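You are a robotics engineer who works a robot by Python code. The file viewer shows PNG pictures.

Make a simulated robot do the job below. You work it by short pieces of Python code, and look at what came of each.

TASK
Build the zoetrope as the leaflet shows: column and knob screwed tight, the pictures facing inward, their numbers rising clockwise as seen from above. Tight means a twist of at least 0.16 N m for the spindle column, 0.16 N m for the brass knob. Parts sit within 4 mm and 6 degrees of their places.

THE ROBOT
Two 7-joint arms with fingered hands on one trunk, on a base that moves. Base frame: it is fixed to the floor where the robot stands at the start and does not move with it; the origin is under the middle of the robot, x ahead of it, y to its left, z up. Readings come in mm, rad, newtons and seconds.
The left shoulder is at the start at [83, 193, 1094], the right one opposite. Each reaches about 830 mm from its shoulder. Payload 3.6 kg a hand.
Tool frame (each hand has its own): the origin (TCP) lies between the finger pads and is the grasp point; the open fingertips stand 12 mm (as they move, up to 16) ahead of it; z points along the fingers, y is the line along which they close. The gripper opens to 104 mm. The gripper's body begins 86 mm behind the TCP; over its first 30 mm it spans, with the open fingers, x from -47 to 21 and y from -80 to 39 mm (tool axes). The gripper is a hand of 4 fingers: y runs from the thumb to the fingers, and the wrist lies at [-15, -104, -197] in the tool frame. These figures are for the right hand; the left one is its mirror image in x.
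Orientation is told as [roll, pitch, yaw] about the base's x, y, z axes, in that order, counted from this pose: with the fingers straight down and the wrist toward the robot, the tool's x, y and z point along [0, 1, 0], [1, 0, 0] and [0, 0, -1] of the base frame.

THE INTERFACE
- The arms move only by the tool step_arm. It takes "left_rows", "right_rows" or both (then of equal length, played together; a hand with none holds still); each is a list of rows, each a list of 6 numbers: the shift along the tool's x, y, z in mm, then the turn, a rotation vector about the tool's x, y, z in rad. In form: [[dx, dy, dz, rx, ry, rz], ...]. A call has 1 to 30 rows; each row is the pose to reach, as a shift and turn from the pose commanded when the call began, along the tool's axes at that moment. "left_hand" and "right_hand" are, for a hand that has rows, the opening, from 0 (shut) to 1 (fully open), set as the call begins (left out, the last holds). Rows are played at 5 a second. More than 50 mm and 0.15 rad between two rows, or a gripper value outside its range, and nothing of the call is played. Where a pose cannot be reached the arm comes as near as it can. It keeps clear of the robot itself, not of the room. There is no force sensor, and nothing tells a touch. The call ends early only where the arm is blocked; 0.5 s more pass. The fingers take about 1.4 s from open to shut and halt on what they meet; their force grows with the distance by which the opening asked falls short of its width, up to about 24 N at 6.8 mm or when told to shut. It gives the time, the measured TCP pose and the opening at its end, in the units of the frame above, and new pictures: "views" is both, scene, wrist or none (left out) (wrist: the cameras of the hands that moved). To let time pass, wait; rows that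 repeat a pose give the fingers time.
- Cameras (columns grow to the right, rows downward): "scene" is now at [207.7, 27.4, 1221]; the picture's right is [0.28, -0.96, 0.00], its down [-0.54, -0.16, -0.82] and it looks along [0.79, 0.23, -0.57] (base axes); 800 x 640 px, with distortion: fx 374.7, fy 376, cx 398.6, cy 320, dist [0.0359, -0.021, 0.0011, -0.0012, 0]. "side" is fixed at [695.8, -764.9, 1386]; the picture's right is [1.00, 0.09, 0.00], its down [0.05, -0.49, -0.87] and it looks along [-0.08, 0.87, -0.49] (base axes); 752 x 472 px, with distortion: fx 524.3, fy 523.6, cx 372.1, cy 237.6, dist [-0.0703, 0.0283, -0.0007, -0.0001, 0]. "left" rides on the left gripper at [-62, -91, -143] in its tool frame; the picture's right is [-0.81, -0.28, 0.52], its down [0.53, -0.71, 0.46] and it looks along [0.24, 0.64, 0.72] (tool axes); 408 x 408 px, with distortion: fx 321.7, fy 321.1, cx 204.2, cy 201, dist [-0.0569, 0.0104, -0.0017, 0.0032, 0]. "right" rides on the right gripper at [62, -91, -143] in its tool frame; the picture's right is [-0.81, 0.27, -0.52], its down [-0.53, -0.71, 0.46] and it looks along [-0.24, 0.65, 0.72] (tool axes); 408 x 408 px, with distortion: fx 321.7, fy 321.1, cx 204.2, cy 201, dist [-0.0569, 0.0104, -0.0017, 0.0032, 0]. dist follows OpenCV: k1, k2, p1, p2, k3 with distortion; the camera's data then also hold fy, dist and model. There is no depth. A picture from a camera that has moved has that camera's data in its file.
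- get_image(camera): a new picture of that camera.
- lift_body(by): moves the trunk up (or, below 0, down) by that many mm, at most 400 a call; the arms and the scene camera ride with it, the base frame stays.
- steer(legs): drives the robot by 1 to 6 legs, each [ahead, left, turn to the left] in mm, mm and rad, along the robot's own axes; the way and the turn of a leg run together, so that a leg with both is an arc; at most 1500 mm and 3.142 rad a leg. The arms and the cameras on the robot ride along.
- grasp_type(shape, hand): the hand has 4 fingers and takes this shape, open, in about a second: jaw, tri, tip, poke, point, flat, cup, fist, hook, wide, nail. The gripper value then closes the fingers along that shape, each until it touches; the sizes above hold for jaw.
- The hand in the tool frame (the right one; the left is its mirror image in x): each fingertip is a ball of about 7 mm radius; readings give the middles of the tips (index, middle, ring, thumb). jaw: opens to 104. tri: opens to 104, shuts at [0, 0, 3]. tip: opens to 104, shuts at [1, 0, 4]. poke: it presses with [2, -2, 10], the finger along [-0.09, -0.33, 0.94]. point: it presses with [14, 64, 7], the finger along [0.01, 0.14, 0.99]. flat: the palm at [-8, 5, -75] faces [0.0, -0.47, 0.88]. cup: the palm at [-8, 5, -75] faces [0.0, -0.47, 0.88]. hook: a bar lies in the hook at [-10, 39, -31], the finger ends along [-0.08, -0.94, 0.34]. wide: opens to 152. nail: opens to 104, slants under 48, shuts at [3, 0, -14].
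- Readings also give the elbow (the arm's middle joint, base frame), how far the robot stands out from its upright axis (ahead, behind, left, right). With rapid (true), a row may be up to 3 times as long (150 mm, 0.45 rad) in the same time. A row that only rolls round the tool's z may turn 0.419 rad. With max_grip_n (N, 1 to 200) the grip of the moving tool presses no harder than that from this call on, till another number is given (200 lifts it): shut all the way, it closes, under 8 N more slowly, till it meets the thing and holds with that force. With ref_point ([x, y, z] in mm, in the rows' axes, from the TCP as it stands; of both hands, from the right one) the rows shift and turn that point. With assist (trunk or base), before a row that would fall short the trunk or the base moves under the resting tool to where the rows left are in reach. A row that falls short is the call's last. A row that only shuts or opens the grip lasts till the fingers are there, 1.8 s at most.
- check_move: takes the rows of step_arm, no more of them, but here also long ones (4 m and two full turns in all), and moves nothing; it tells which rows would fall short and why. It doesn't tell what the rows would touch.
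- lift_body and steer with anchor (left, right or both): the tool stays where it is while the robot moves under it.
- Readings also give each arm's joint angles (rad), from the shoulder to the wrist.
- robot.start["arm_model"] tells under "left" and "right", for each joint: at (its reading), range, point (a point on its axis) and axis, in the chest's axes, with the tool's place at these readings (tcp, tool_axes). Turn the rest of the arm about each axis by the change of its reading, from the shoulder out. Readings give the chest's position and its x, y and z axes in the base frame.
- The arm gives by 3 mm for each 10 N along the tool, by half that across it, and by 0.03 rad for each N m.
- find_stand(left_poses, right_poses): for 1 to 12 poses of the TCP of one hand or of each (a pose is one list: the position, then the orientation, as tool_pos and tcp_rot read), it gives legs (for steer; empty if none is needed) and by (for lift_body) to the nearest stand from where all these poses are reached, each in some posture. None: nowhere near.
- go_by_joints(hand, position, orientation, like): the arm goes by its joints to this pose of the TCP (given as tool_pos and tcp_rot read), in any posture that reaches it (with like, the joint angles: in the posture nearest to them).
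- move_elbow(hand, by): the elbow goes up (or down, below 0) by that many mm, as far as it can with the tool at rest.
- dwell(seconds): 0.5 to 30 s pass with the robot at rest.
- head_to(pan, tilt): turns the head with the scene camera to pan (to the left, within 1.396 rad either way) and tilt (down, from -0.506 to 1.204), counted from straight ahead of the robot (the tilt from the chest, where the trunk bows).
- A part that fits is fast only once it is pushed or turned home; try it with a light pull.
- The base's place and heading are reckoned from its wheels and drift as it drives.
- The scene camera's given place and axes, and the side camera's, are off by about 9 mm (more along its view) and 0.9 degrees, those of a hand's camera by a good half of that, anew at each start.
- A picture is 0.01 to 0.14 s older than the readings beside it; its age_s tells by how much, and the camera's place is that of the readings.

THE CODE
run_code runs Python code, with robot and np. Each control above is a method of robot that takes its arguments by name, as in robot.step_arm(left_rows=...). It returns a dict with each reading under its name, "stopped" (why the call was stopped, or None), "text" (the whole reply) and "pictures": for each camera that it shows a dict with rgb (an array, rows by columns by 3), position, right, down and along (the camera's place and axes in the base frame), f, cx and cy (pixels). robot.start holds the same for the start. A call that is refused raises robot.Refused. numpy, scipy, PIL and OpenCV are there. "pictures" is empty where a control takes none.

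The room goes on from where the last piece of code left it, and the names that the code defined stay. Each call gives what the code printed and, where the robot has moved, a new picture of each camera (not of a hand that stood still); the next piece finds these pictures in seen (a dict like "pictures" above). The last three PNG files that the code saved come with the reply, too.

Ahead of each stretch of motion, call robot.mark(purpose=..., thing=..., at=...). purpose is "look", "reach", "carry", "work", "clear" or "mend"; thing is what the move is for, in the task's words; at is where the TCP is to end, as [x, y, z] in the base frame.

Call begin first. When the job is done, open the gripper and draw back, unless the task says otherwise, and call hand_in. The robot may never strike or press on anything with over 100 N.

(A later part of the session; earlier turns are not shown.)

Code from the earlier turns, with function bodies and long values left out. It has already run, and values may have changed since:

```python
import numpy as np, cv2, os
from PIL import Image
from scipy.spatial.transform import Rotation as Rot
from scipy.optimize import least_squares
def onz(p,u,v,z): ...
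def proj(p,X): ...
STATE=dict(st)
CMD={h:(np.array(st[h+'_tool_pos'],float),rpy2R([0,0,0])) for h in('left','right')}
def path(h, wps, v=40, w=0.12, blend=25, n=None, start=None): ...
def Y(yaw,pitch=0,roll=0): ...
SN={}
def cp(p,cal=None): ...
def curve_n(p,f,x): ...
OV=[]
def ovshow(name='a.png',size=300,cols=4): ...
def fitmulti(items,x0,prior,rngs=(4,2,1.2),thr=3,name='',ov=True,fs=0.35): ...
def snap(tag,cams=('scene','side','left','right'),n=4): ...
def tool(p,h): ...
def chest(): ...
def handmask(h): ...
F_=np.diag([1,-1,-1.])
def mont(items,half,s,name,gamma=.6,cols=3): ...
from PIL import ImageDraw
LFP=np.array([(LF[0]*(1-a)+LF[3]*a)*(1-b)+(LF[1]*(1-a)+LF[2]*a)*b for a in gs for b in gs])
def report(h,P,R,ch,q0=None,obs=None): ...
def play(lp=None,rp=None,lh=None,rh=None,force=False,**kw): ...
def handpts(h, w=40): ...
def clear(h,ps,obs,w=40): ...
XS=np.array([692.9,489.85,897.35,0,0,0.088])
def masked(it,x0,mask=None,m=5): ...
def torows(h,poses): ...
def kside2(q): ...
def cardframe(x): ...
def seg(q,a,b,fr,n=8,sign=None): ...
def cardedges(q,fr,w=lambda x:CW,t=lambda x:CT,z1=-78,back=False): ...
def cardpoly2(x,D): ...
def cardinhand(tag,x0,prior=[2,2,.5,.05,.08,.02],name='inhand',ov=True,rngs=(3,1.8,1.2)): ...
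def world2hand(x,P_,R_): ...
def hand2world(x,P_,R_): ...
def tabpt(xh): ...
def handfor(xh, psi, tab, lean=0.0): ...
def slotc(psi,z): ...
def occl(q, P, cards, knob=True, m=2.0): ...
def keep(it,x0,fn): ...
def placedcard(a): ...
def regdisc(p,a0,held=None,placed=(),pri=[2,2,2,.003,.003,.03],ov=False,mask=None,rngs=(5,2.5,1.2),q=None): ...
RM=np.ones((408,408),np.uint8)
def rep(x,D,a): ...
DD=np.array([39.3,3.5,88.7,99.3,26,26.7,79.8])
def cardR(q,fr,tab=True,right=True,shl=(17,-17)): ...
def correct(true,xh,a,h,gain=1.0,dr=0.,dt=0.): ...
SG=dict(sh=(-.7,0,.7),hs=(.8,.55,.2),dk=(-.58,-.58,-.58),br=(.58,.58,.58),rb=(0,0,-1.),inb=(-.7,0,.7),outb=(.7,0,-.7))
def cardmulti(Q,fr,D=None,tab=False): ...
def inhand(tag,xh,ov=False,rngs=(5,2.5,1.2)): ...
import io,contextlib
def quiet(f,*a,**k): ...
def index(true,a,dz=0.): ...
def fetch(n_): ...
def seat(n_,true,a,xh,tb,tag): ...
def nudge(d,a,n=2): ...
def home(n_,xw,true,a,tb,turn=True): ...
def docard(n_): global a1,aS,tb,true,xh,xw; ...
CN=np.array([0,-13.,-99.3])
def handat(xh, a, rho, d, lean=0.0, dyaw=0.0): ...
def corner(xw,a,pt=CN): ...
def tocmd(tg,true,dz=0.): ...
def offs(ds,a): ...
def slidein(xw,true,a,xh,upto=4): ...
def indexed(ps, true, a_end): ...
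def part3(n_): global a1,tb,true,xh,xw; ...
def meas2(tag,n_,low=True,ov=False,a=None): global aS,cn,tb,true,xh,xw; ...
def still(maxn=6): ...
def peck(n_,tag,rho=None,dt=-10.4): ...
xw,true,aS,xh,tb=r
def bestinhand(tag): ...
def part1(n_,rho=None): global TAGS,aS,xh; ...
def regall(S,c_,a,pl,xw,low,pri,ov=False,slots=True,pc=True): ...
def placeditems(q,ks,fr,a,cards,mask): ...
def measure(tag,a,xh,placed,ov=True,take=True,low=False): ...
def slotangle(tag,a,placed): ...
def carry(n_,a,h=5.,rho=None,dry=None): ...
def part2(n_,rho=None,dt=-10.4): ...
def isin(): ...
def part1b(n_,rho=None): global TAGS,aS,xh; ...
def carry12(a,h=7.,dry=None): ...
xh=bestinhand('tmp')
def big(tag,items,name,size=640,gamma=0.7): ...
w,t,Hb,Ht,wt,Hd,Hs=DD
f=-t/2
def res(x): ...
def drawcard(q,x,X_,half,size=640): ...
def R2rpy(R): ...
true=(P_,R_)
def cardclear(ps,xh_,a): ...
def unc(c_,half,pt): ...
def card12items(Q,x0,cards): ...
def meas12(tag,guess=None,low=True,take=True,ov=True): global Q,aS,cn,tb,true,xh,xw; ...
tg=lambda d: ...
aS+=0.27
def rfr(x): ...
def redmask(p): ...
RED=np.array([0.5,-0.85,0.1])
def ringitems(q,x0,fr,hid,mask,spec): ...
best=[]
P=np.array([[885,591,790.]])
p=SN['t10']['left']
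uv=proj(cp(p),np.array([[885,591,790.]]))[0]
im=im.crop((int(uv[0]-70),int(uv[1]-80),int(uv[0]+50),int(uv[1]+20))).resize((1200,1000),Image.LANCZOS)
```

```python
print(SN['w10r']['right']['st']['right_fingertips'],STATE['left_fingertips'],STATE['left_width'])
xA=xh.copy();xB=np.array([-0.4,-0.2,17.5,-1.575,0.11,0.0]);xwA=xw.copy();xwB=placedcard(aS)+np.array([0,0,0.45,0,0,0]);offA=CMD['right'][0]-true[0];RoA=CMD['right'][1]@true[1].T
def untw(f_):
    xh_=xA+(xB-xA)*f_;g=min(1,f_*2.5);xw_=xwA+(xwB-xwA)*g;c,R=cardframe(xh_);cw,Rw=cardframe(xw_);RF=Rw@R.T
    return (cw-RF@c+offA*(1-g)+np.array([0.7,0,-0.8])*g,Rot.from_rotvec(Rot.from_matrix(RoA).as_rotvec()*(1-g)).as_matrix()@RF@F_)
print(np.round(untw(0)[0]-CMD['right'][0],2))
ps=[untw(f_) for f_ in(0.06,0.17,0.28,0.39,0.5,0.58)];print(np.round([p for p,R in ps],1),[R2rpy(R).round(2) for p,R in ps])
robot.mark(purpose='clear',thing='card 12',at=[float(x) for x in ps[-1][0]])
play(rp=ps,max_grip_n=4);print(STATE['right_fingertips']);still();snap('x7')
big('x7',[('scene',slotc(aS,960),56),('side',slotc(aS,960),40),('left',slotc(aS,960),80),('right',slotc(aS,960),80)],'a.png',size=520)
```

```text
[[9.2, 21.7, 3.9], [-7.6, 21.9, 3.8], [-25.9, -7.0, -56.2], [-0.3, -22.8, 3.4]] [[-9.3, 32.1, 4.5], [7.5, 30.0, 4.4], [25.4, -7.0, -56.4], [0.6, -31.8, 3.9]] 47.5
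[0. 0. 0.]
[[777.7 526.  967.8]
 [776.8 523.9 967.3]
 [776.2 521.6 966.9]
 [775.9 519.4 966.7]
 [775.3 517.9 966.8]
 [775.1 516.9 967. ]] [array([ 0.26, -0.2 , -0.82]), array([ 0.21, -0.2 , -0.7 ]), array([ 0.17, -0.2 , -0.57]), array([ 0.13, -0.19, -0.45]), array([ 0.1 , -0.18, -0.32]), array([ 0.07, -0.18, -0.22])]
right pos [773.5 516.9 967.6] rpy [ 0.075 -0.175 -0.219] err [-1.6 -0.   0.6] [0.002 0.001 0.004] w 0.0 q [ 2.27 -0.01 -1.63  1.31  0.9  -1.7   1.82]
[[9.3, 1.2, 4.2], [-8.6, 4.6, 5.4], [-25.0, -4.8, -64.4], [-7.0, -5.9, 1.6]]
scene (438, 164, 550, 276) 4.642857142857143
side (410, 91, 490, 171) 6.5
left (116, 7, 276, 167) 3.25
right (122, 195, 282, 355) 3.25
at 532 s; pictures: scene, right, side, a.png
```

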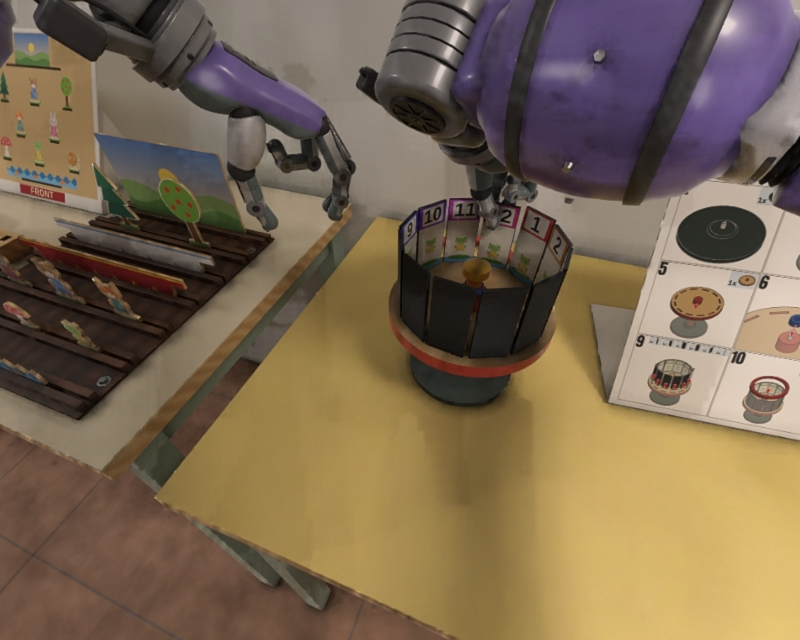

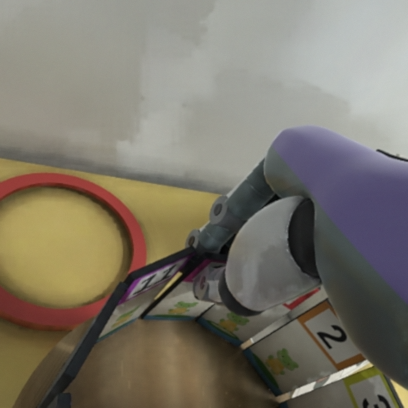

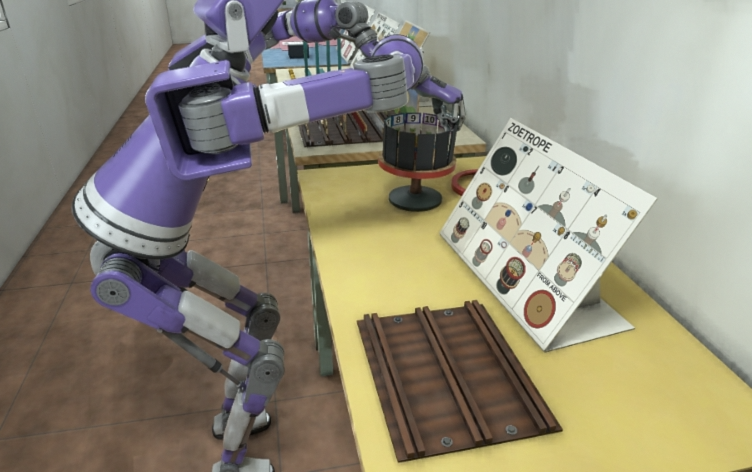

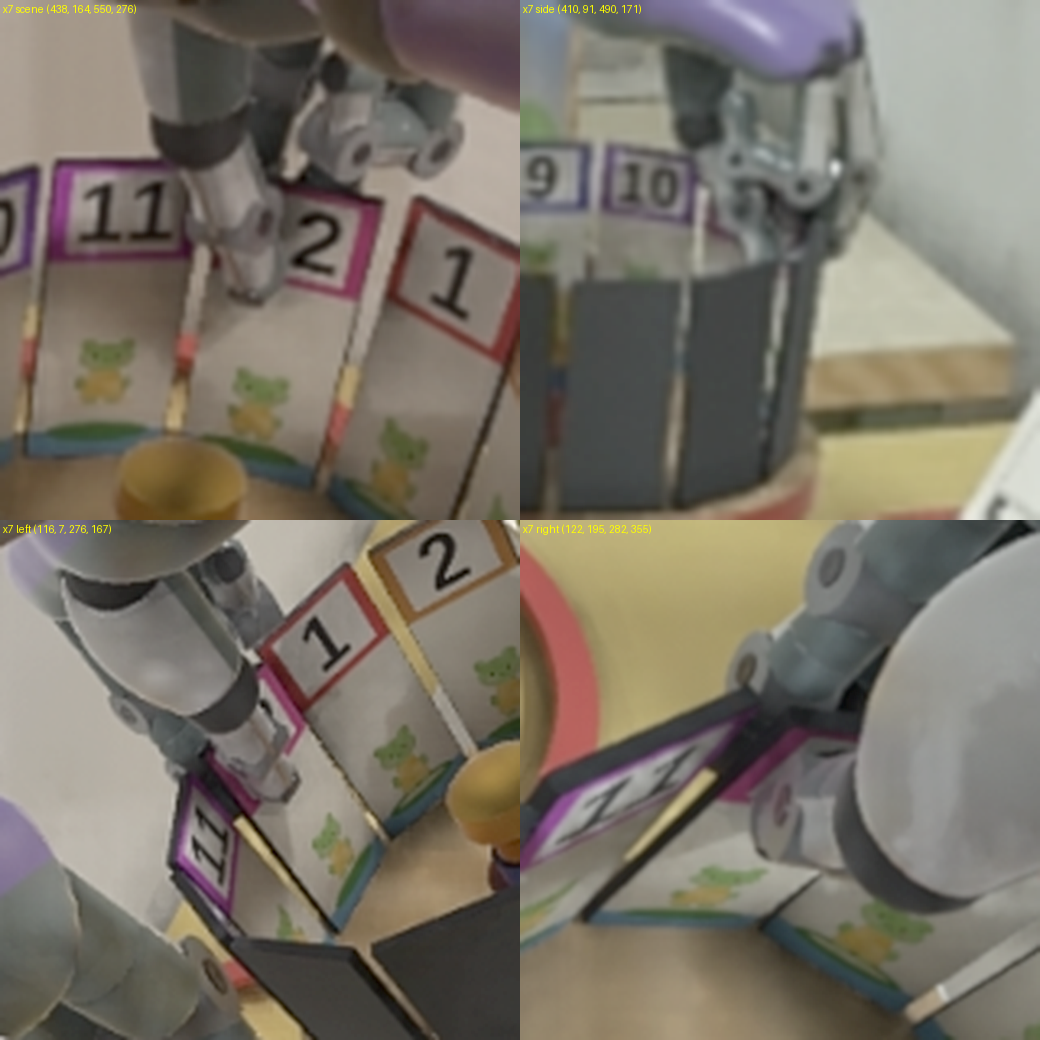

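```python
RC=np.array([885.7,591.3]);RO,RI,RH,RFL=94.7,78.7,14.8,5.8
def camat(h,P,R):
    q=cp(SN['x7'][h]);q=dict(q);st=SN['x7'][h]['st'];P0,R0=tool(SN['x7'][h],h);D=R@R0.T
    q['position']=np.array(P)+D@(np.array(q['position'])-P0)
    for k in('right','down','along'): q[k]=D@np.array(q[k])
    return q
top=np.array([[XS[0]+95*np.cos(a),XS[1]+95*np.sin(a),z] for a in np.arange(0,6.28,0.15) for z in(975,1010)])
def vis(h,P,R,pts=top):
    q=camat(h,P,R);uv=proj(q,pts);m=RM if h=='right' else handmask('left');ok=(uv>6).all(1)&(uv<401).all(1)&((pts-q['position'])@q['along']>30)
    ok&=m[np.clip(uv[:,1],0,407).astype(int),np.clip(uv[:,0],0,407).astype(int)]>0;return ok.mean(),q
out=[]
for x in range(600,800,20):
  for y in range(200,400,20):
    for z in(1000,1030,1060):
      for yw in(0.7,0.9,1.1,1.3):
        for pt in(-0.1,-0.3):
            v,q=vis('right',[x,y,z],Y(yw,pt))
            if v>0.97: out.append((round(np.linalg.norm(q['position']-np.r_[XS[:2],990])),x,y,z,yw,pt,round(v,2)))
print(sorted(out)[:25])
ch=chest();drum=np.array([[XS[0]+r*np.cos(a),XS[1]+r*np.sin(a),z] for a in np.arange(0,6.28,0.1) for r,z in((88,987),(88,960),(88,930),(98,897),(98,881))])
for yw in(-0.5,-0.65,-0.8,-1.0):
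    Pg=np.r_[RC-86.7*np.array([np.cos(yw),np.sin(yw)]),795];report('left',Pg,Y(yw),ch,obs=dict(drum=drum));print(clear('left',[(Pg,Y(yw))],dict(drum=drum),42))
    Pp=np.r_[XS[:2]-86.7*np.array([np.cos(yw),np.sin(yw)]),993];report('left',Pp,Y(yw),ch,obs=dict(drum=drum));print(vis('left',Pp,Y(yw))[0])
```

```text
[(307, 680, 320, 1030, 0.9, -0.1, np.float64(0.98)), (309, 640, 320, 1000, 0.7, -0.3, np.float64(1.0)), (310, 740, 320, 1000, 1.3, -0.3, np.float64(1.0)), (314, 640, 320, 1030, 0.7, -0.1, np.float64(1.0)), (314, 740, 320, 1030, 1.3, -0.1, np.float64(1.0)), (322, 620, 320, 1000, 0.7, -0.3, np.float64(0.98)), (324, 700, 300, 1000, 1.1, -0.3, np.float64(1.0)), (325, 620, 320, 1030, 0.7, -0.1, np.float64(1.0)), (327, 660, 300, 1000, 0.9, -0.3, np.float64(1.0)), (327, 700, 300, 1030, 1.1, -0.1, np.float64(1.0)), (328, 740, 300, 1000, 1.3, -0.3, np.float64(1.0)), (329, 660, 300, 1030, 0.9, -0.1, np.float64(1.0)), (330, 700, 320, 1060, 1.1, -0.1, np.float64(0.98)), (331, 740, 300, 1030, 1.3, -0.1, np.float64(0.99)), (332, 640, 320, 1060, 0.7, -0.1, np.float64(1.0)), (332, 720, 300, 1000, 1.3, -0.3, np.float64(0.98)), (332, 740, 320, 1060, 1.3, -0.1, np.float64(1.0)), (334, 720, 300, 1030, 1.3, -0.1, np.float64(1.0)), (335, 620, 320, 1030, 0.7, -0.3, np.float64(1.0)), (336, 620, 300, 1000, 0.7, -0.3, np.float64(1.0)), (337, 640, 300, 1000, 0.9, -0.3, np.float64(1.0)), (337, 700, 300, 1030, 1.1, -0.3, np.float64(1.0)), (339, 640, 300, 1030, 0.9, -0.1, np.float64(1.0)), (339, 660, 300, 1030, 0.9, -0.3, np.float64(1.0)), (341, 700, 280, 1000, 1.1, -0.3, np.float64(1.0))]
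left [810. 633. 795.] [ 0.   0.  -0.5] e 0.0 q [ 1.93  0.53 -1.55  0.89  1.85 -0.83 -0.62] el [ 441.  681. 1046.] wr [725. 696. 992.] d 567 {'drum': (117, 45, 90)}
{'drum': 22, 'wall': 146}
left [617. 531. 993.] [ 0.   0.  -0.5] e 0.0 q [ 2.32  1.06 -1.49  2.1   1.6  -1.1   0.28] el [ 306.  767. 1139.] wr [ 532.  595. 1190.] d 349 {'drum': (228, 180, 7)}
0.47619047619047616
left [817. 644. 795.] [ 0.    0.   -0.65] e 0.0 q [ 1.91  0.41 -1.44  0.58  1.96 -1.   -0.99] el [ 466.  650. 1041.] wr [743. 719. 992.] d 592 {'drum': (124, 73, 108)}
{'drum': 50, 'wall': 137}
left [624. 542. 993.] [ 0.    0.   -0.65] e 0.0 q [ 2.31  1.05 -1.5   2.    1.74 -1.09  0.  ] el [ 307.  767. 1138.] wr [ 550.  617. 1190.] d 373 {'drum': (228, 180, 6)}
0.47619047619047616
left [825. 653. 795.] [ 0.   0.  -0.8] e 22.0 q [ 1.91  0.21 -1.12  0.16  1.78 -1.22 -1.35] el [ 497.  601. 1047.] wr [750. 730. 991.] d 603 {'drum': (106, 98, 121)}
{'drum': 77, 'wall': 128}
left [632. 552. 993.] [ 0.   0.  -0.8] e 0.0 q [ 2.28  1.02 -1.48  1.89  1.87 -1.12 -0.26] el [ 316.  764. 1134.] wr [ 570.  637. 1190.] d 400 {'drum': (228, 180, 7)}
0.47619047619047616
left [839. 664. 795.] [ 0.  0. -1.] e 70.4 q [ 1.9   0.33 -1.31  0.38  1.98 -1.3  -1.41] el [ 479.  630. 1040.] wr [746. 732. 993.] d 600 {'drum': (123, 131, 131)}
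{'drum': 96, 'wall': 116}
left [646. 563. 993.] [ 0.  0. -1.] e 0.0 q [ 2.25  0.96 -1.45  1.71  2.   -1.22 -0.57] el [ 337.  757. 1130.] wr [ 602.  659. 1190.] d 437 {'drum': (228, 180, 7)}
0.47619047619047616
at 532 s; pictures: none, as the robot has not moved
```

```python
YG=-0.62;RG=Y(YG,-0.05);PG=np.r_[RC-86.7*np.array([np.cos(YG),np.sin(YG)]),795.5]
print('tips',(PG+np.array(STATE['left_fingertips'])@RG.T).round(1))
PV,RV=np.array([610,305,1025.]),Y(0.72,-0.15);print(vis('right',PV,RV)[0])
u1,u2,u3=untw(0.63),untw(0.72),untw(0.85)
rp=[u1,u2]+path('right',[(u3[0]+np.array([0,0,62.]),u3[1]),(np.array([700,410,1040.]),Y(0.45,-0.15)),(PV,RV)],v=42,blend=18,start=u2)
pl0,Rl0=CMD['left']
lp=[(pl0,Rl0)]*5+path('left',[(np.array([720,680,940.]),RG),(PG+np.array([-4,6,60.]),RG),(PG,RG)],v=42,blend=20);lp=lp[:-1]+[(0.3*lp[-2][0]+0.7*lp[-1][0],RG),lp[-1]]
n=max(len(lp),len(rp));lp_=lp+[lp[-1]]*(n-len(lp));rp_=rp+[rp[-1]]*(n-len(rp))
Hl,rl=handpts('left',47);Hr,rr_=handpts('right',30)
print(n,len(rp),'hands',[round((np.linalg.norm((a+Hl@A.T)[:,None]-(b+Hr@B.T)[None],axis=2)-rl[:,None]-rr_[None]).min()) for (a,A),(b,B) in zip(lp_,rp_)])
print(clear('left',lp,dict(drum=drum),47),[clear('right',[p_],dict(drum=drum),30)['drum'] for p_ in rp],clear('right',rp,dict(leaf=LFP),30))
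q=None
for p_,R__ in lp[5::2]+lp[-1:]: q=report('left',p_,R__,ch,q,obs=dict(drum=drum))
print(robot.check_move(left_rows=torows('left',lp_),right_rows=torows('right',rp_))['text'][:700])
```

```text
tips [[836.  615.3 792.6]
 [844.1 630.2 792.6]
 [821.9 668.  851.5]
 [789.8 660.5 790. ]]
1.0
16 12 hands [15, 17, 28, 56, 82, 128, 168, 195, 238, 280, 291, 297, 299, 305, 307, 309]
{'drum': 43, 'wall': 141} [10, 11, 10, 30, 38, 43, 38, 40, 43, 60, 80, 91] {'leaf': 132, 'wall': 227}
left [ 607.  645. 1001.] [-0.   -0.01 -0.52] e 0.0 q [ 2.34  1.24 -1.51  1.89  1.82 -1.14 -0.18] el [ 249.  779. 1132.] wr [ 522.  711. 1197.] d 400 {'drum': (284, 222, 91)}
left [675. 666. 964.] [-0.   -0.03 -0.58] e 0.0 q [ 2.16  1.07 -1.43  1.58  1.84 -1.1  -0.41] el [ 306.  769. 1112.] wr [ 590.  739. 1158.] d 463 {'drum': (250, 177, 89)}
left [739. 673. 923.] [ 0.   -0.05 -0.62] e 0.0 q [ 2.03  0.85 -1.35  1.25  1.85 -1.09 -0.62] el [ 367.  744. 1086.] wr [ 655.  752. 1114.] d 520 {'drum': (218, 136, 95)}
left [796. 653. 870.] [ 0.   -0.05 -0.62] e 0.0 q [ 1.94  0.62 -1.3   0.95  1.8  -1.06 -0.74] el [ 424.  700. 1059.] wr [ 712.  732. 1061.] d 561 {'drum': (168, 85, 96)}
left [814. 643. 810.] [ 0.   -0.05 -0.62] e 0.0 q [ 1.84  0.48 -1.23  0.74  1.76 -1.01 -0.87] el [ 447.  669. 1029.] wr [ 730.  722. 1001.] d 580 {'drum': (135, 73, 104)}
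left [815. 642. 796.] [ 0.   -0.05 -0.62] e 0.0 q [ 1.8   0.46 -1.18  0.71  1.73 -1.01 -0.9 ] el [ 449.  663. 1019.] wr [731. 720. 987.] d 583 {'drum': (130, 71, 105)}
left [815. 642. 796.] [ 0.   -0.05 -0.62] e 0.0 q [ 1.79  0.45 -1.14  0.71  1.69 -1.02 -0.9 ] el [ 449.  662. 1017.] wr [731. 720. 987.] d 583 {'drum': (130, 71, 105)}
right hand would fall short: row 12, 13, 14, 15, 16 (row 12: joint 4 at its end (1 is at the shoulder); short by 13.0 mm and 0.017 rad; the last pose is in reach with the trunk moved by -50.0 mm; with assist the robot looks for a place from which the rows are in reach)
left fingertips at the last pose, as now bent (base frame): [[835.0, 619.0, 792.0], [844.0, 634.0, 792.0], [821.0, 671.0, 850.0], [789.0, 663.0, 790.0]]
right fingertips at the last pose, as now bent (base frame): [[606.0, 312.0, 1021.0], [619.0, 303.0, 1019.0], [615.0, 277.0, 1086.0], [610.0, 296.0, 1022.0]]
at 532 s; pictures: scene, side
```

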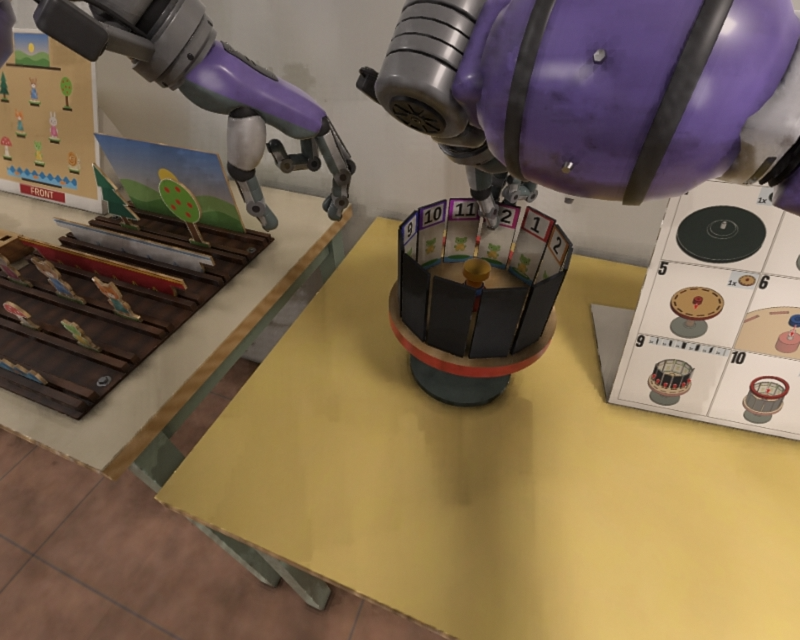

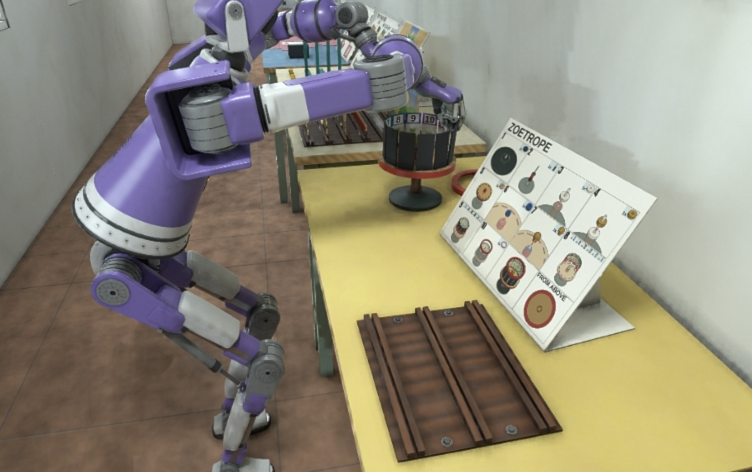

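```python
PV,RV=np.array([648,315,1025.]),Y(0.75,-0.1);print(vis('right',PV,RV)[0])
rp=[u1,u2]+path('right',[(u3[0]+np.array([0,0,62.]),u3[1]),(np.array([715,410,1040.]),Y(0.45,-0.12)),(PV,RV)],v=42,blend=18,start=u2)
robot.mark(purpose='reach',thing='red ring',at=[float(x) for x in PG])
play(lp=lp,rp=rp,rh=0.3);still();snap('y0',n=5);print(STATE['left_fingertips'],STATE['right_fingertips'])
Xd=np.r_[XS[:2],960]
big('y0',[('scene',Xd,105),('side',Xd,60),('left',np.r_[RC,790],170),('right',Xd,130)],'a.png',size=640)
```

```text
0.9642857142857143
left pos [815.8 643.2 794. ] rpy [ 0.002 -0.048 -0.611] err [ 0.7  1.5 -1.5] [0.003 0.001 0.009] w 47.5 q [ 1.94  0.48 -1.62  0.7   2.14 -0.87 -0.96]
right pos [ 646.5  315.1 1024.9] rpy [-0.005 -0.102  0.746] err [-1.5  0.1 -0.1] [-0.002 -0.005 -0.004] w 31.2 q [ 2.34  0.95 -1.36  2.39  1.28 -1.35  1.06]
[[-9.3, 32.1, 4.5], [7.5, 30.0, 4.4], [25.4, -7.0, -56.4], [0.6, -31.8, 3.9]] [[7.4, 22.9, 3.6], [-8.9, 23.6, 4.3], [-25.1, -6.9, -56.1], [0.0, -23.3, 2.8]]
scene (372, 155, 582, 365) 3.0476190476190474
side (357, 73, 477, 193) 5.333333333333333
left (13, -12, 353, 327) 1.8823529411764706
right (-10, -11, 249, 248) 2.4615384615384617
at 536 s; pictures: scene, right, left, side, a.png
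```

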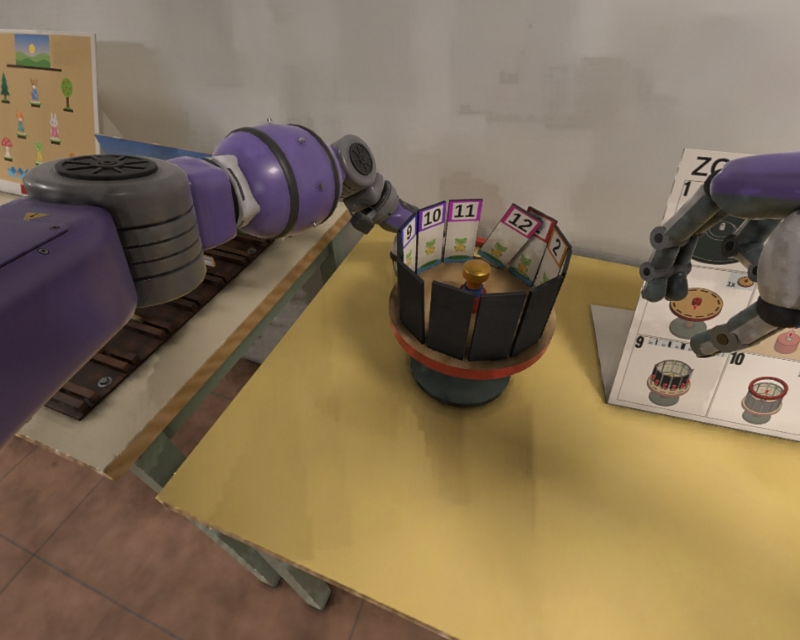

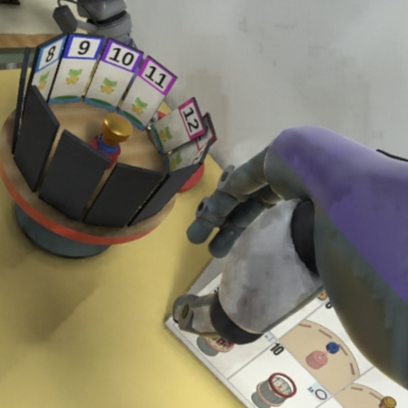

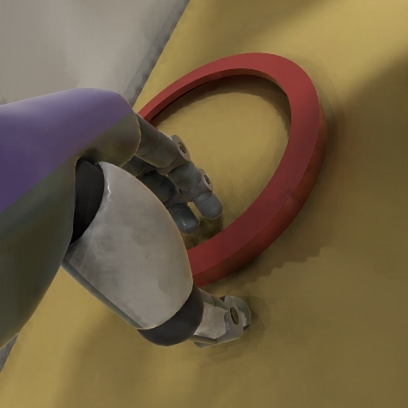

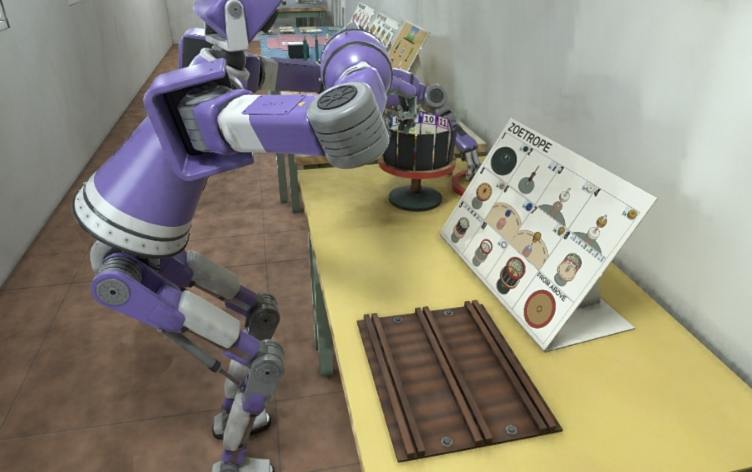

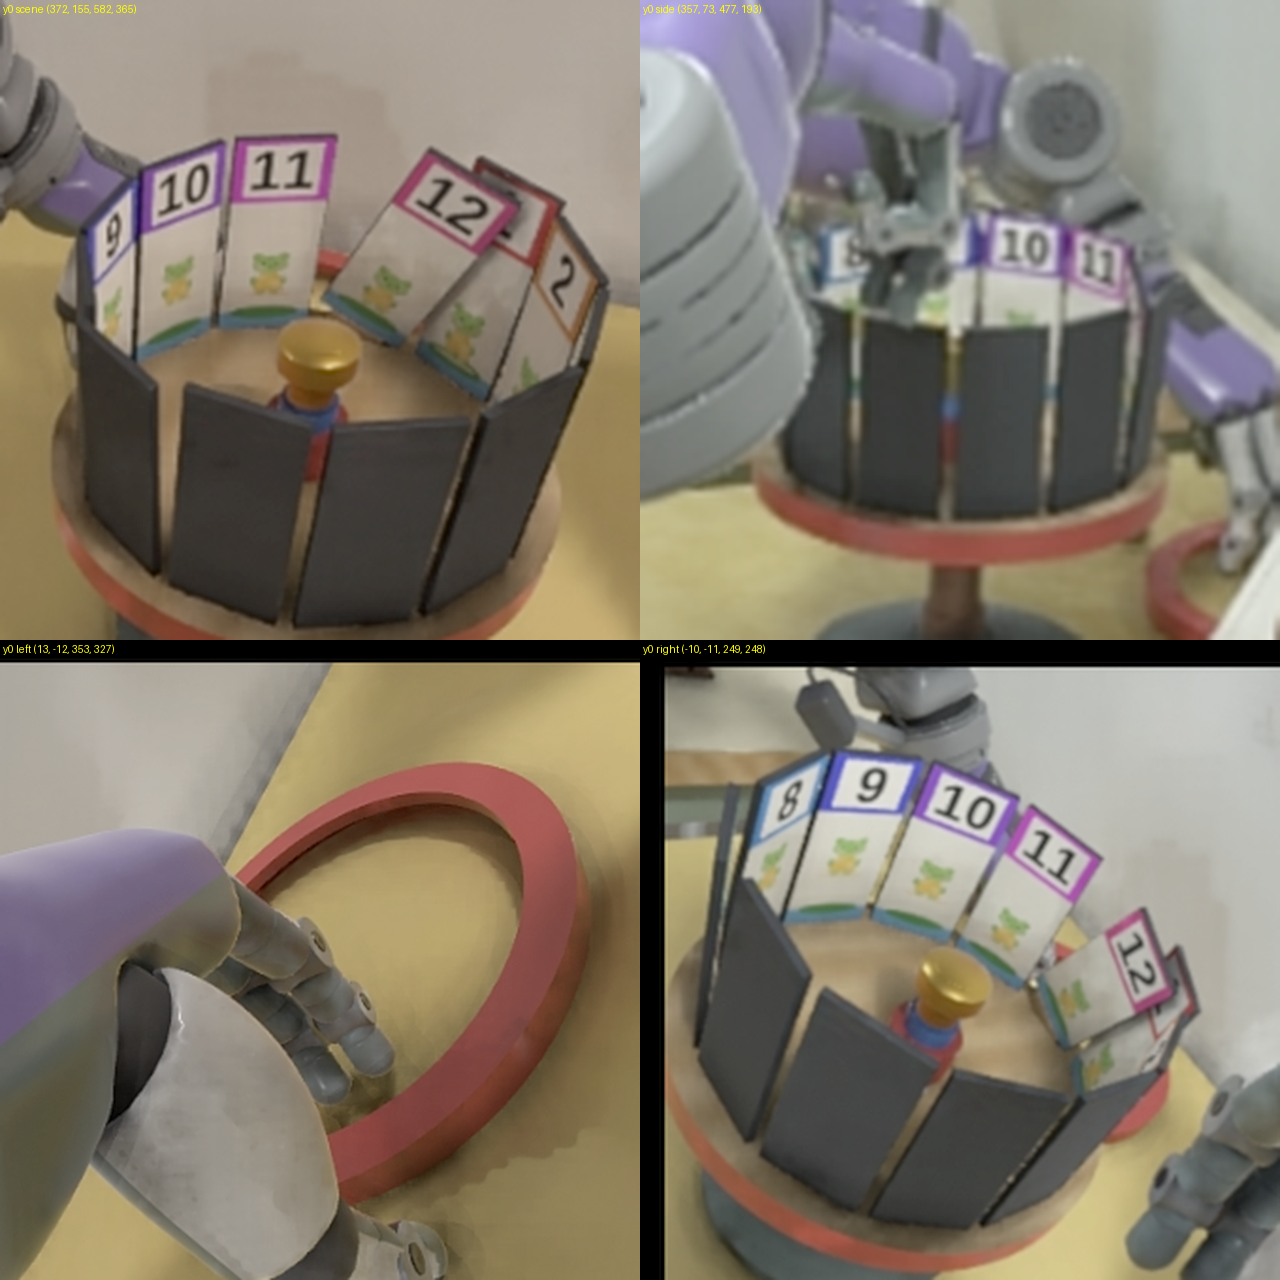

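```python
S=SN['y0'];pl=list(range(1,12))
b=io.StringIO()
for a0 in(0.25,0.29):
    print([regall(S,c_,a0,pl,None,True,[2,2,2,.003,.003,.06])[1][5]+a0 for c_ in('scene','right')])
aS=slot_=np.mean([regall(S,c_,0.27,pl,None,True,[2,2,2,.003,.003,.06])[1][5]+0.27 for c_ in('scene','right')])
OV.clear();Q={c_:regall(S,c_,aS,pl,None,True,[2,2,2,.003,.003,.004],ov=True)[0] for c_ in('scene','right')};ovshow('b.png',600,2)
sc=lambda u,v:(372+u/3.0476,155+v/3.0476);rc=lambda u,v:(-10+u/2.4615,-11+v/2.4615)
obs=[('scene',(f,w/2,0),sc(427,155)),('scene',(f,-w/2,0),sc(519,203)),('scene',(f,w/2,-Hd),sc(393,198)),('scene',(f,-w/2,-Hd),sc(484,252)),('scene',(f,w/2,-Hb),sc(321,300)),('scene',(f,-w/2,-Hb),sc(398,346)),
('right',(f,w/2,0),rc(501,272)),('right',(f,-w/2,0),rc(532,350)),('right',(f,w/2,-Hd),rc(460,289)),('right',(f,-w/2,-Hd),rc(495,372)),('right',(f,w/2,-Hb),rc(397,353)),('right',(f,-w/2,-Hb),rc(422,409))]
s=least_squares(res,np.r_[slotc(aS,986),aS,0,0.3]);x12=s.x;print(aS,x12.round(3),s.fun.round(1));print(corner(x12,aS),corner(x12,aS,CN*[1,-1,1]),corner(x12,aS,np.array([0,-w/2,-Hb])),corner(x12,aS,np.array([0,-w/2,0])))
X_=slotc(aS-0.15,945);ims=[drawcard(Q[c_],x12,X_,h_,700) for c_,h_ in(('scene',50),('right',55))];Image.fromarray(np.hstack(ims)).save('a.png')
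```

```text
reg scene [ 0.061  0.131 -0.567 -0.002 -0.001  0.023] +- [0.385 0.18  0.438 0.003 0.003 0.003] inl 100/145 md 0.13
reg right [ 1.644  0.436 -0.152 -0.004 -0.004 -0.056] +- [0.255 0.276 0.416 0.003 0.004 0.002] inl 97/131 md 0.12
[np.float64(0.2728785258426395), np.float64(0.1944057300861763)]
reg scene [-0.009  0.107 -0.533 -0.002 -0.    -0.017] +- [0.381 0.183 0.433 0.003 0.003 0.003] inl 101/145 md 0.14
reg right [ 1.679  0.267 -0.054 -0.005 -0.001 -0.019] +- [0.321 0.305 0.478 0.004 0.003 0.003] inl 76/134 md 0.17
[np.float64(0.27296448036353804), np.float64(0.27149037284920446)]
reg scene [ 0.045  0.117 -0.591 -0.003 -0.     0.003] +- [0.389 0.179 0.439 0.003 0.003 0.003] inl 102/147 md 0.12
reg right [ 1.694  0.291 -0.118 -0.005 -0.001  0.002] +- [0.317 0.302 0.484 0.004 0.004 0.003] inl 76/131 md 0.18
reg scene [ 0.021  0.104 -0.56  -0.003 -0.     0.001] +- [0.393 0.181 0.444 0.003 0.003 0.003] inl 102/147 md 0.13
reg right [ 1.68   0.287 -0.093 -0.005 -0.001 -0.001] +- [0.32  0.299 0.485 0.004 0.003 0.003] inl 76/131 md 0.18
0.27229984585817135 [772.363 475.853 986.68    0.192  -0.118   0.347] [-0.4 -1.1  0.   0.6 -0.6  1.5 -1.5  0.4  0.7  1.   1.2  0.9 -0.7 -1.8  0.7  0.8  1.6  1.6  0.7  0.2 -0.8 -4.4  1.1  1.4]
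[  1.953 -14.304  -7.796] [ 2.89  10.151  0.984] [  0.256 -24.057  -0.143] [-11.937 -53.334  82.693]
at 536 s; pictures: b.png, a.png
```

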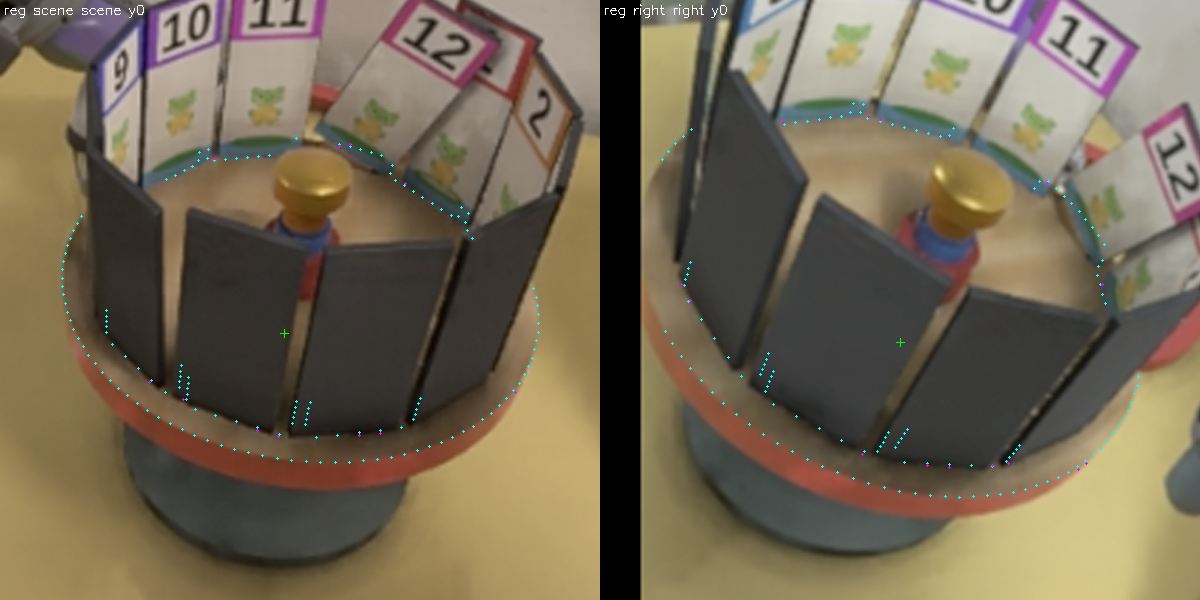

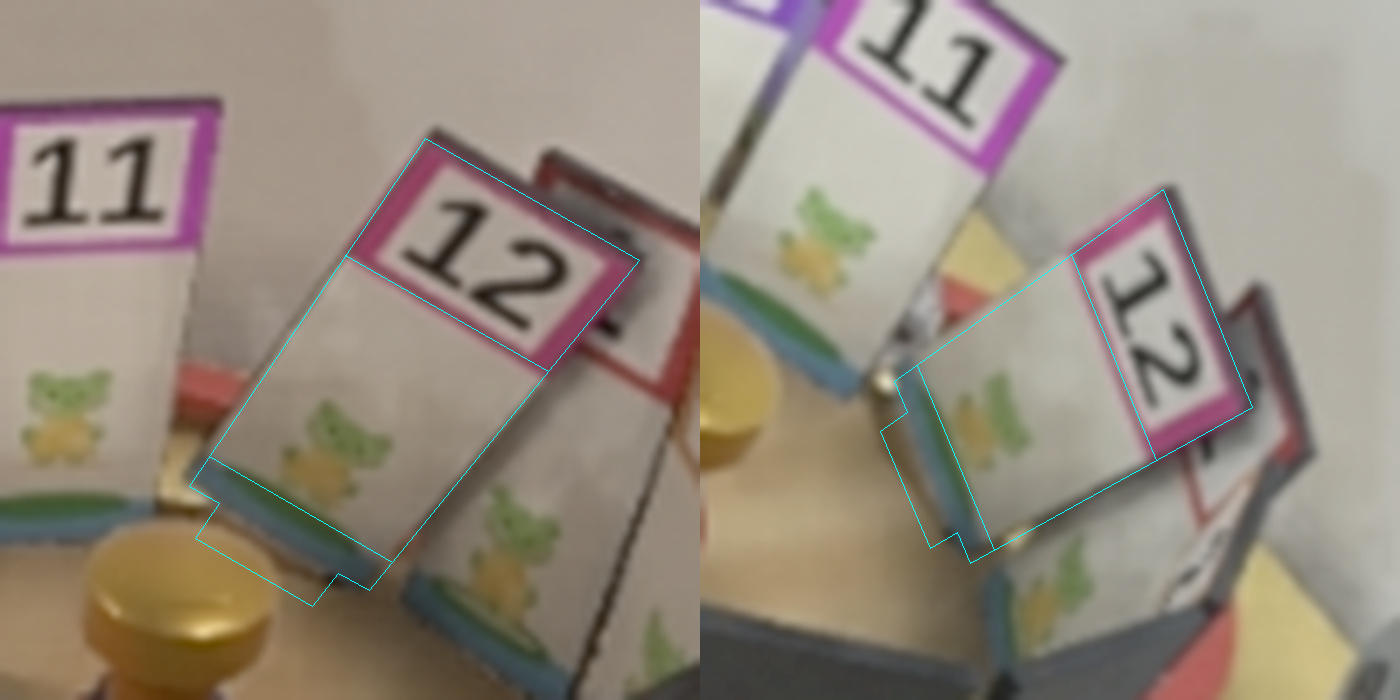

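```python
an=[regall(S,c_,0.19,pl,x12,True,[2,2,2,.003,.003,.06])[1][5]+0.19 for c_ in('scene','right')];print(an);aS=np.mean(an)
Q={c_:regall(S,c_,aS,pl,x12,True,[2,2,2,.003,.003,.004])[0] for c_ in('scene','right')}
def faceitems(q,x0,others):
    # edges of one card as this camera sees it
    w,t,Hb,Ht,wt,Hd,Hs=DD;f=-t/2;c,R=cardframe(x0);v=R.T@(np.array(q['position'])-c+np.array([0,0,40.]));face=v[0]/np.hypot(v[0],v[1]);its=[]
    def sg(A,B,n,inside,col):
        it=seg(q,A,B,cardframe,n);uv,nn=curve_n(q,it[1],x0);ui=proj(q,(c+R@np.array(inside,float))[None])[0]
        return it+(tuple(np.sign(((ui-uv.mean(0))*nn.mean(0)).sum())*np.array(col)),)
    if face<-0.3:
        its+=[sg((f,-17,-Hb),(f,17,-Hb),10,(f,0,-80),SG['sh']),sg((f,-18,-Hd),(f,18,-Hd),10,(f,0,-40),SG['br']),sg((t/2,-17,0),(t/2,17,0),8,(f,0,-5),SG['dk'])]
        for s_ in(-1,1):
            its+=[sg((f,s_*w/2,-Hb+1.8),(f,s_*w/2,-Hb+6.5),2,(f,0,-Hb+4),SG['sh']),sg((f,s_*16.2,-5),(f,s_*16.2,-22),5,(f,0,-13),SG['br'])]
    elif face>0.3:
        its+=[sg((t/2,-16,-Hb),(t/2,16,-Hb),6,(t/2,0,-80),SG['dk']),sg((f,-17,0),(f,17,0),8,(t/2,0,-5),SG['dk'])]
        for s_ in(-1,1):
            xx=t/2 if s_*(v[1]-s_*w/2)<0 else -t/2;its.append(sg((xx,s_*w/2,-5),(xx,s_*w/2,-84),10,(xx,0,-45),SG['dk']))
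    its=[keep(masked(i,x0,RM if q.get('cam')=='right' else None),x0,lambda q,P:occl(q,P,others,m=1.0)) for i in its];return [i for i in its if i]
for c_ in Q: Q[c_]['cam']=c_
others=[placedcard(aS+k*np.pi/6) for k in pl]
x12=fitmulti(faceitems(Q['scene'],x12,[o for o in others[:-1]])+faceitems(Q['right'],x12,others[:-1]),x12,[2,2,2,.05,.05,.05],rngs=(2,1.2),name='c12',ov=False)
print(corner(x12,aS),corner(x12,aS,CN*[1,-1,1]),corner(x12,aS,np.array([0,-w/2,-Hb])),corner(x12,aS,np.array([0,-w/2,0])))
def drawall(q,xs,X_,half,size=800):
    uv0=proj(q,np.array([X_],float))[0];b=(int(uv0[0]-half),int(uv0[1]-half),int(uv0[0]+half),int(uv0[1]+half));sc=size/(2*half)
    im=Image.fromarray(q['rgb']).crop(b).resize((size,size),Image.LANCZOS);im=Image.fromarray((255*(np.array(im)/255.)**.7).astype(np.uint8));d=ImageDraw.Draw(im)
    for x in xs:
        c,R=cardframe(x);uv=(proj(q,np.array([c+R@[a,y,0] for a,y in((-t/2,w/2),(t/2,w/2),(t/2,-w/2),(-t/2,-w/2),(-t/2,w/2))]))+0.5-b[:2])*sc;d.line([tuple(u) for u in uv],fill=(0,255,255))
    return np.array(im)
up=np.array([0,0,.45,0,0,0]);Image.fromarray(np.hstack([drawall(Q[c_],[o+up for o in others]+[x12],np.r_[XS[:2],975],h_,850) for c_,h_ in(('scene',100),('right',115))])).save('a.png')
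```

```text
reg scene [-0.166  0.028 -0.396 -0.003 -0.001  0.007] +- [0.375 0.17  0.4   0.003 0.002 0.002] inl 124/154 md 0.14
reg right [ 1.625  0.432 -0.124 -0.005 -0.004  0.004] +- [0.265 0.279 0.431 0.003 0.004 0.002] inl 92/123 md 0.12
[np.float64(0.1969907864395672), np.float64(0.1944333124085581)]
reg scene [-0.137  0.042 -0.428 -0.003 -0.001  0.001] +- [0.377 0.171 0.402 0.003 0.003 0.002] inl 124/154 md 0.15
reg right [ 1.624  0.426 -0.114 -0.005 -0.004 -0.001] +- [0.255 0.271 0.415 0.003 0.003 0.002] inl 93/124 md 0.12
c12 [770.711 475.696 987.025   0.15   -0.101   0.365] +- [0.814 0.449 0.539 0.015 0.006 0.005] inl 62/83 md 0.16
[ 0.46  -6.14  -7.215] [ 0.622 18.161  2.029] [ -0.752 -16.094   0.27 ] [-10.55  -47.381  82.688]
at 536 s; pictures: a.png
```

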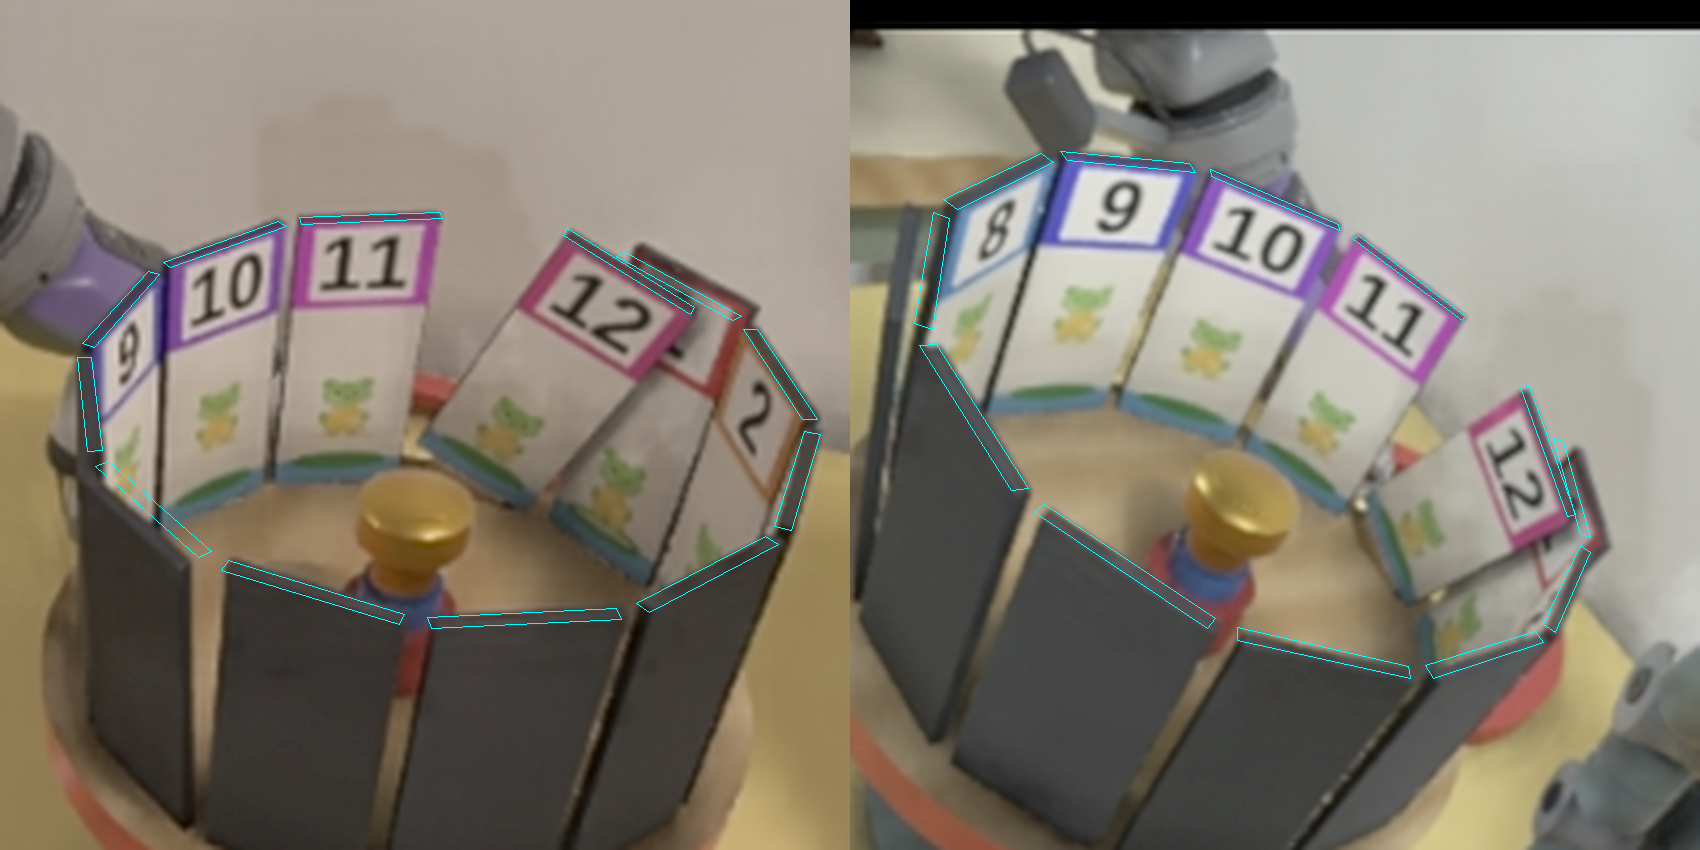

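```python
xt=np.array([0,0,0,-1.571,0.065,0.2]);c,R=cardframe(xt);xt[:3]=np.array([1,0,-4.])-R@np.array([0,10,-13.])
def handon(xh_,xw_):
    c,R=cardframe(xh_);cw,Rw=cardframe(xw_);RF=Rw@R.T;return (cw-RF@c,RF@F_)
tgG=handon(xt,x12);tgG=(tgG[0]-np.array([-0.5,0.3,0.3]),tgG[1]);print(xt.round(2),tgG[0].round(1),R2rpy(tgG[1]).round(3))
tgE=handat(xt,aS-0.02,0,[0,-13,-10.5]);print(tgE[0].round(1),R2rpy(tgE[1]).round(3))
p,R=CMD['right'];up_=-tgG[1][:,2]
ps=path('right',[(np.array([720,420,1040.]),tgG[1]),(tgG[0]+up_*48,tgG[1]),(tgG[0]+up_*26,tgG[1])],v=40,blend=14)
print(len(ps),robot.check_move(right_rows=torows('right',ps+[tgG,handat(xt,aS,0.17,[0,-13,-4],lean=-0.09),tgE]))['text'][:400],[clear('right',[p_],dict(drum=drum),30)['drum'] for p_ in ps])
```

```text
[-11.38  -0.7    6.73  -1.57   0.06   0.2 ] [769.6 487.6 981.9] [ 0.167 -0.165  0.14 ]
[773.6 514.2 977.3] [-0.2   -0.064  0.189]
9 every row is in reach
right fingertips at the last pose, as now bent (base frame): [[795.0, 526.0, 973.0], [798.0, 509.0, 976.0], [765.0, 499.0, 1036.0], [751.0, 510.0, 973.0]] [62, 49, 42, 39, 36, 42, 36, 26, 14]
at 536 s; pictures: scene, side
```

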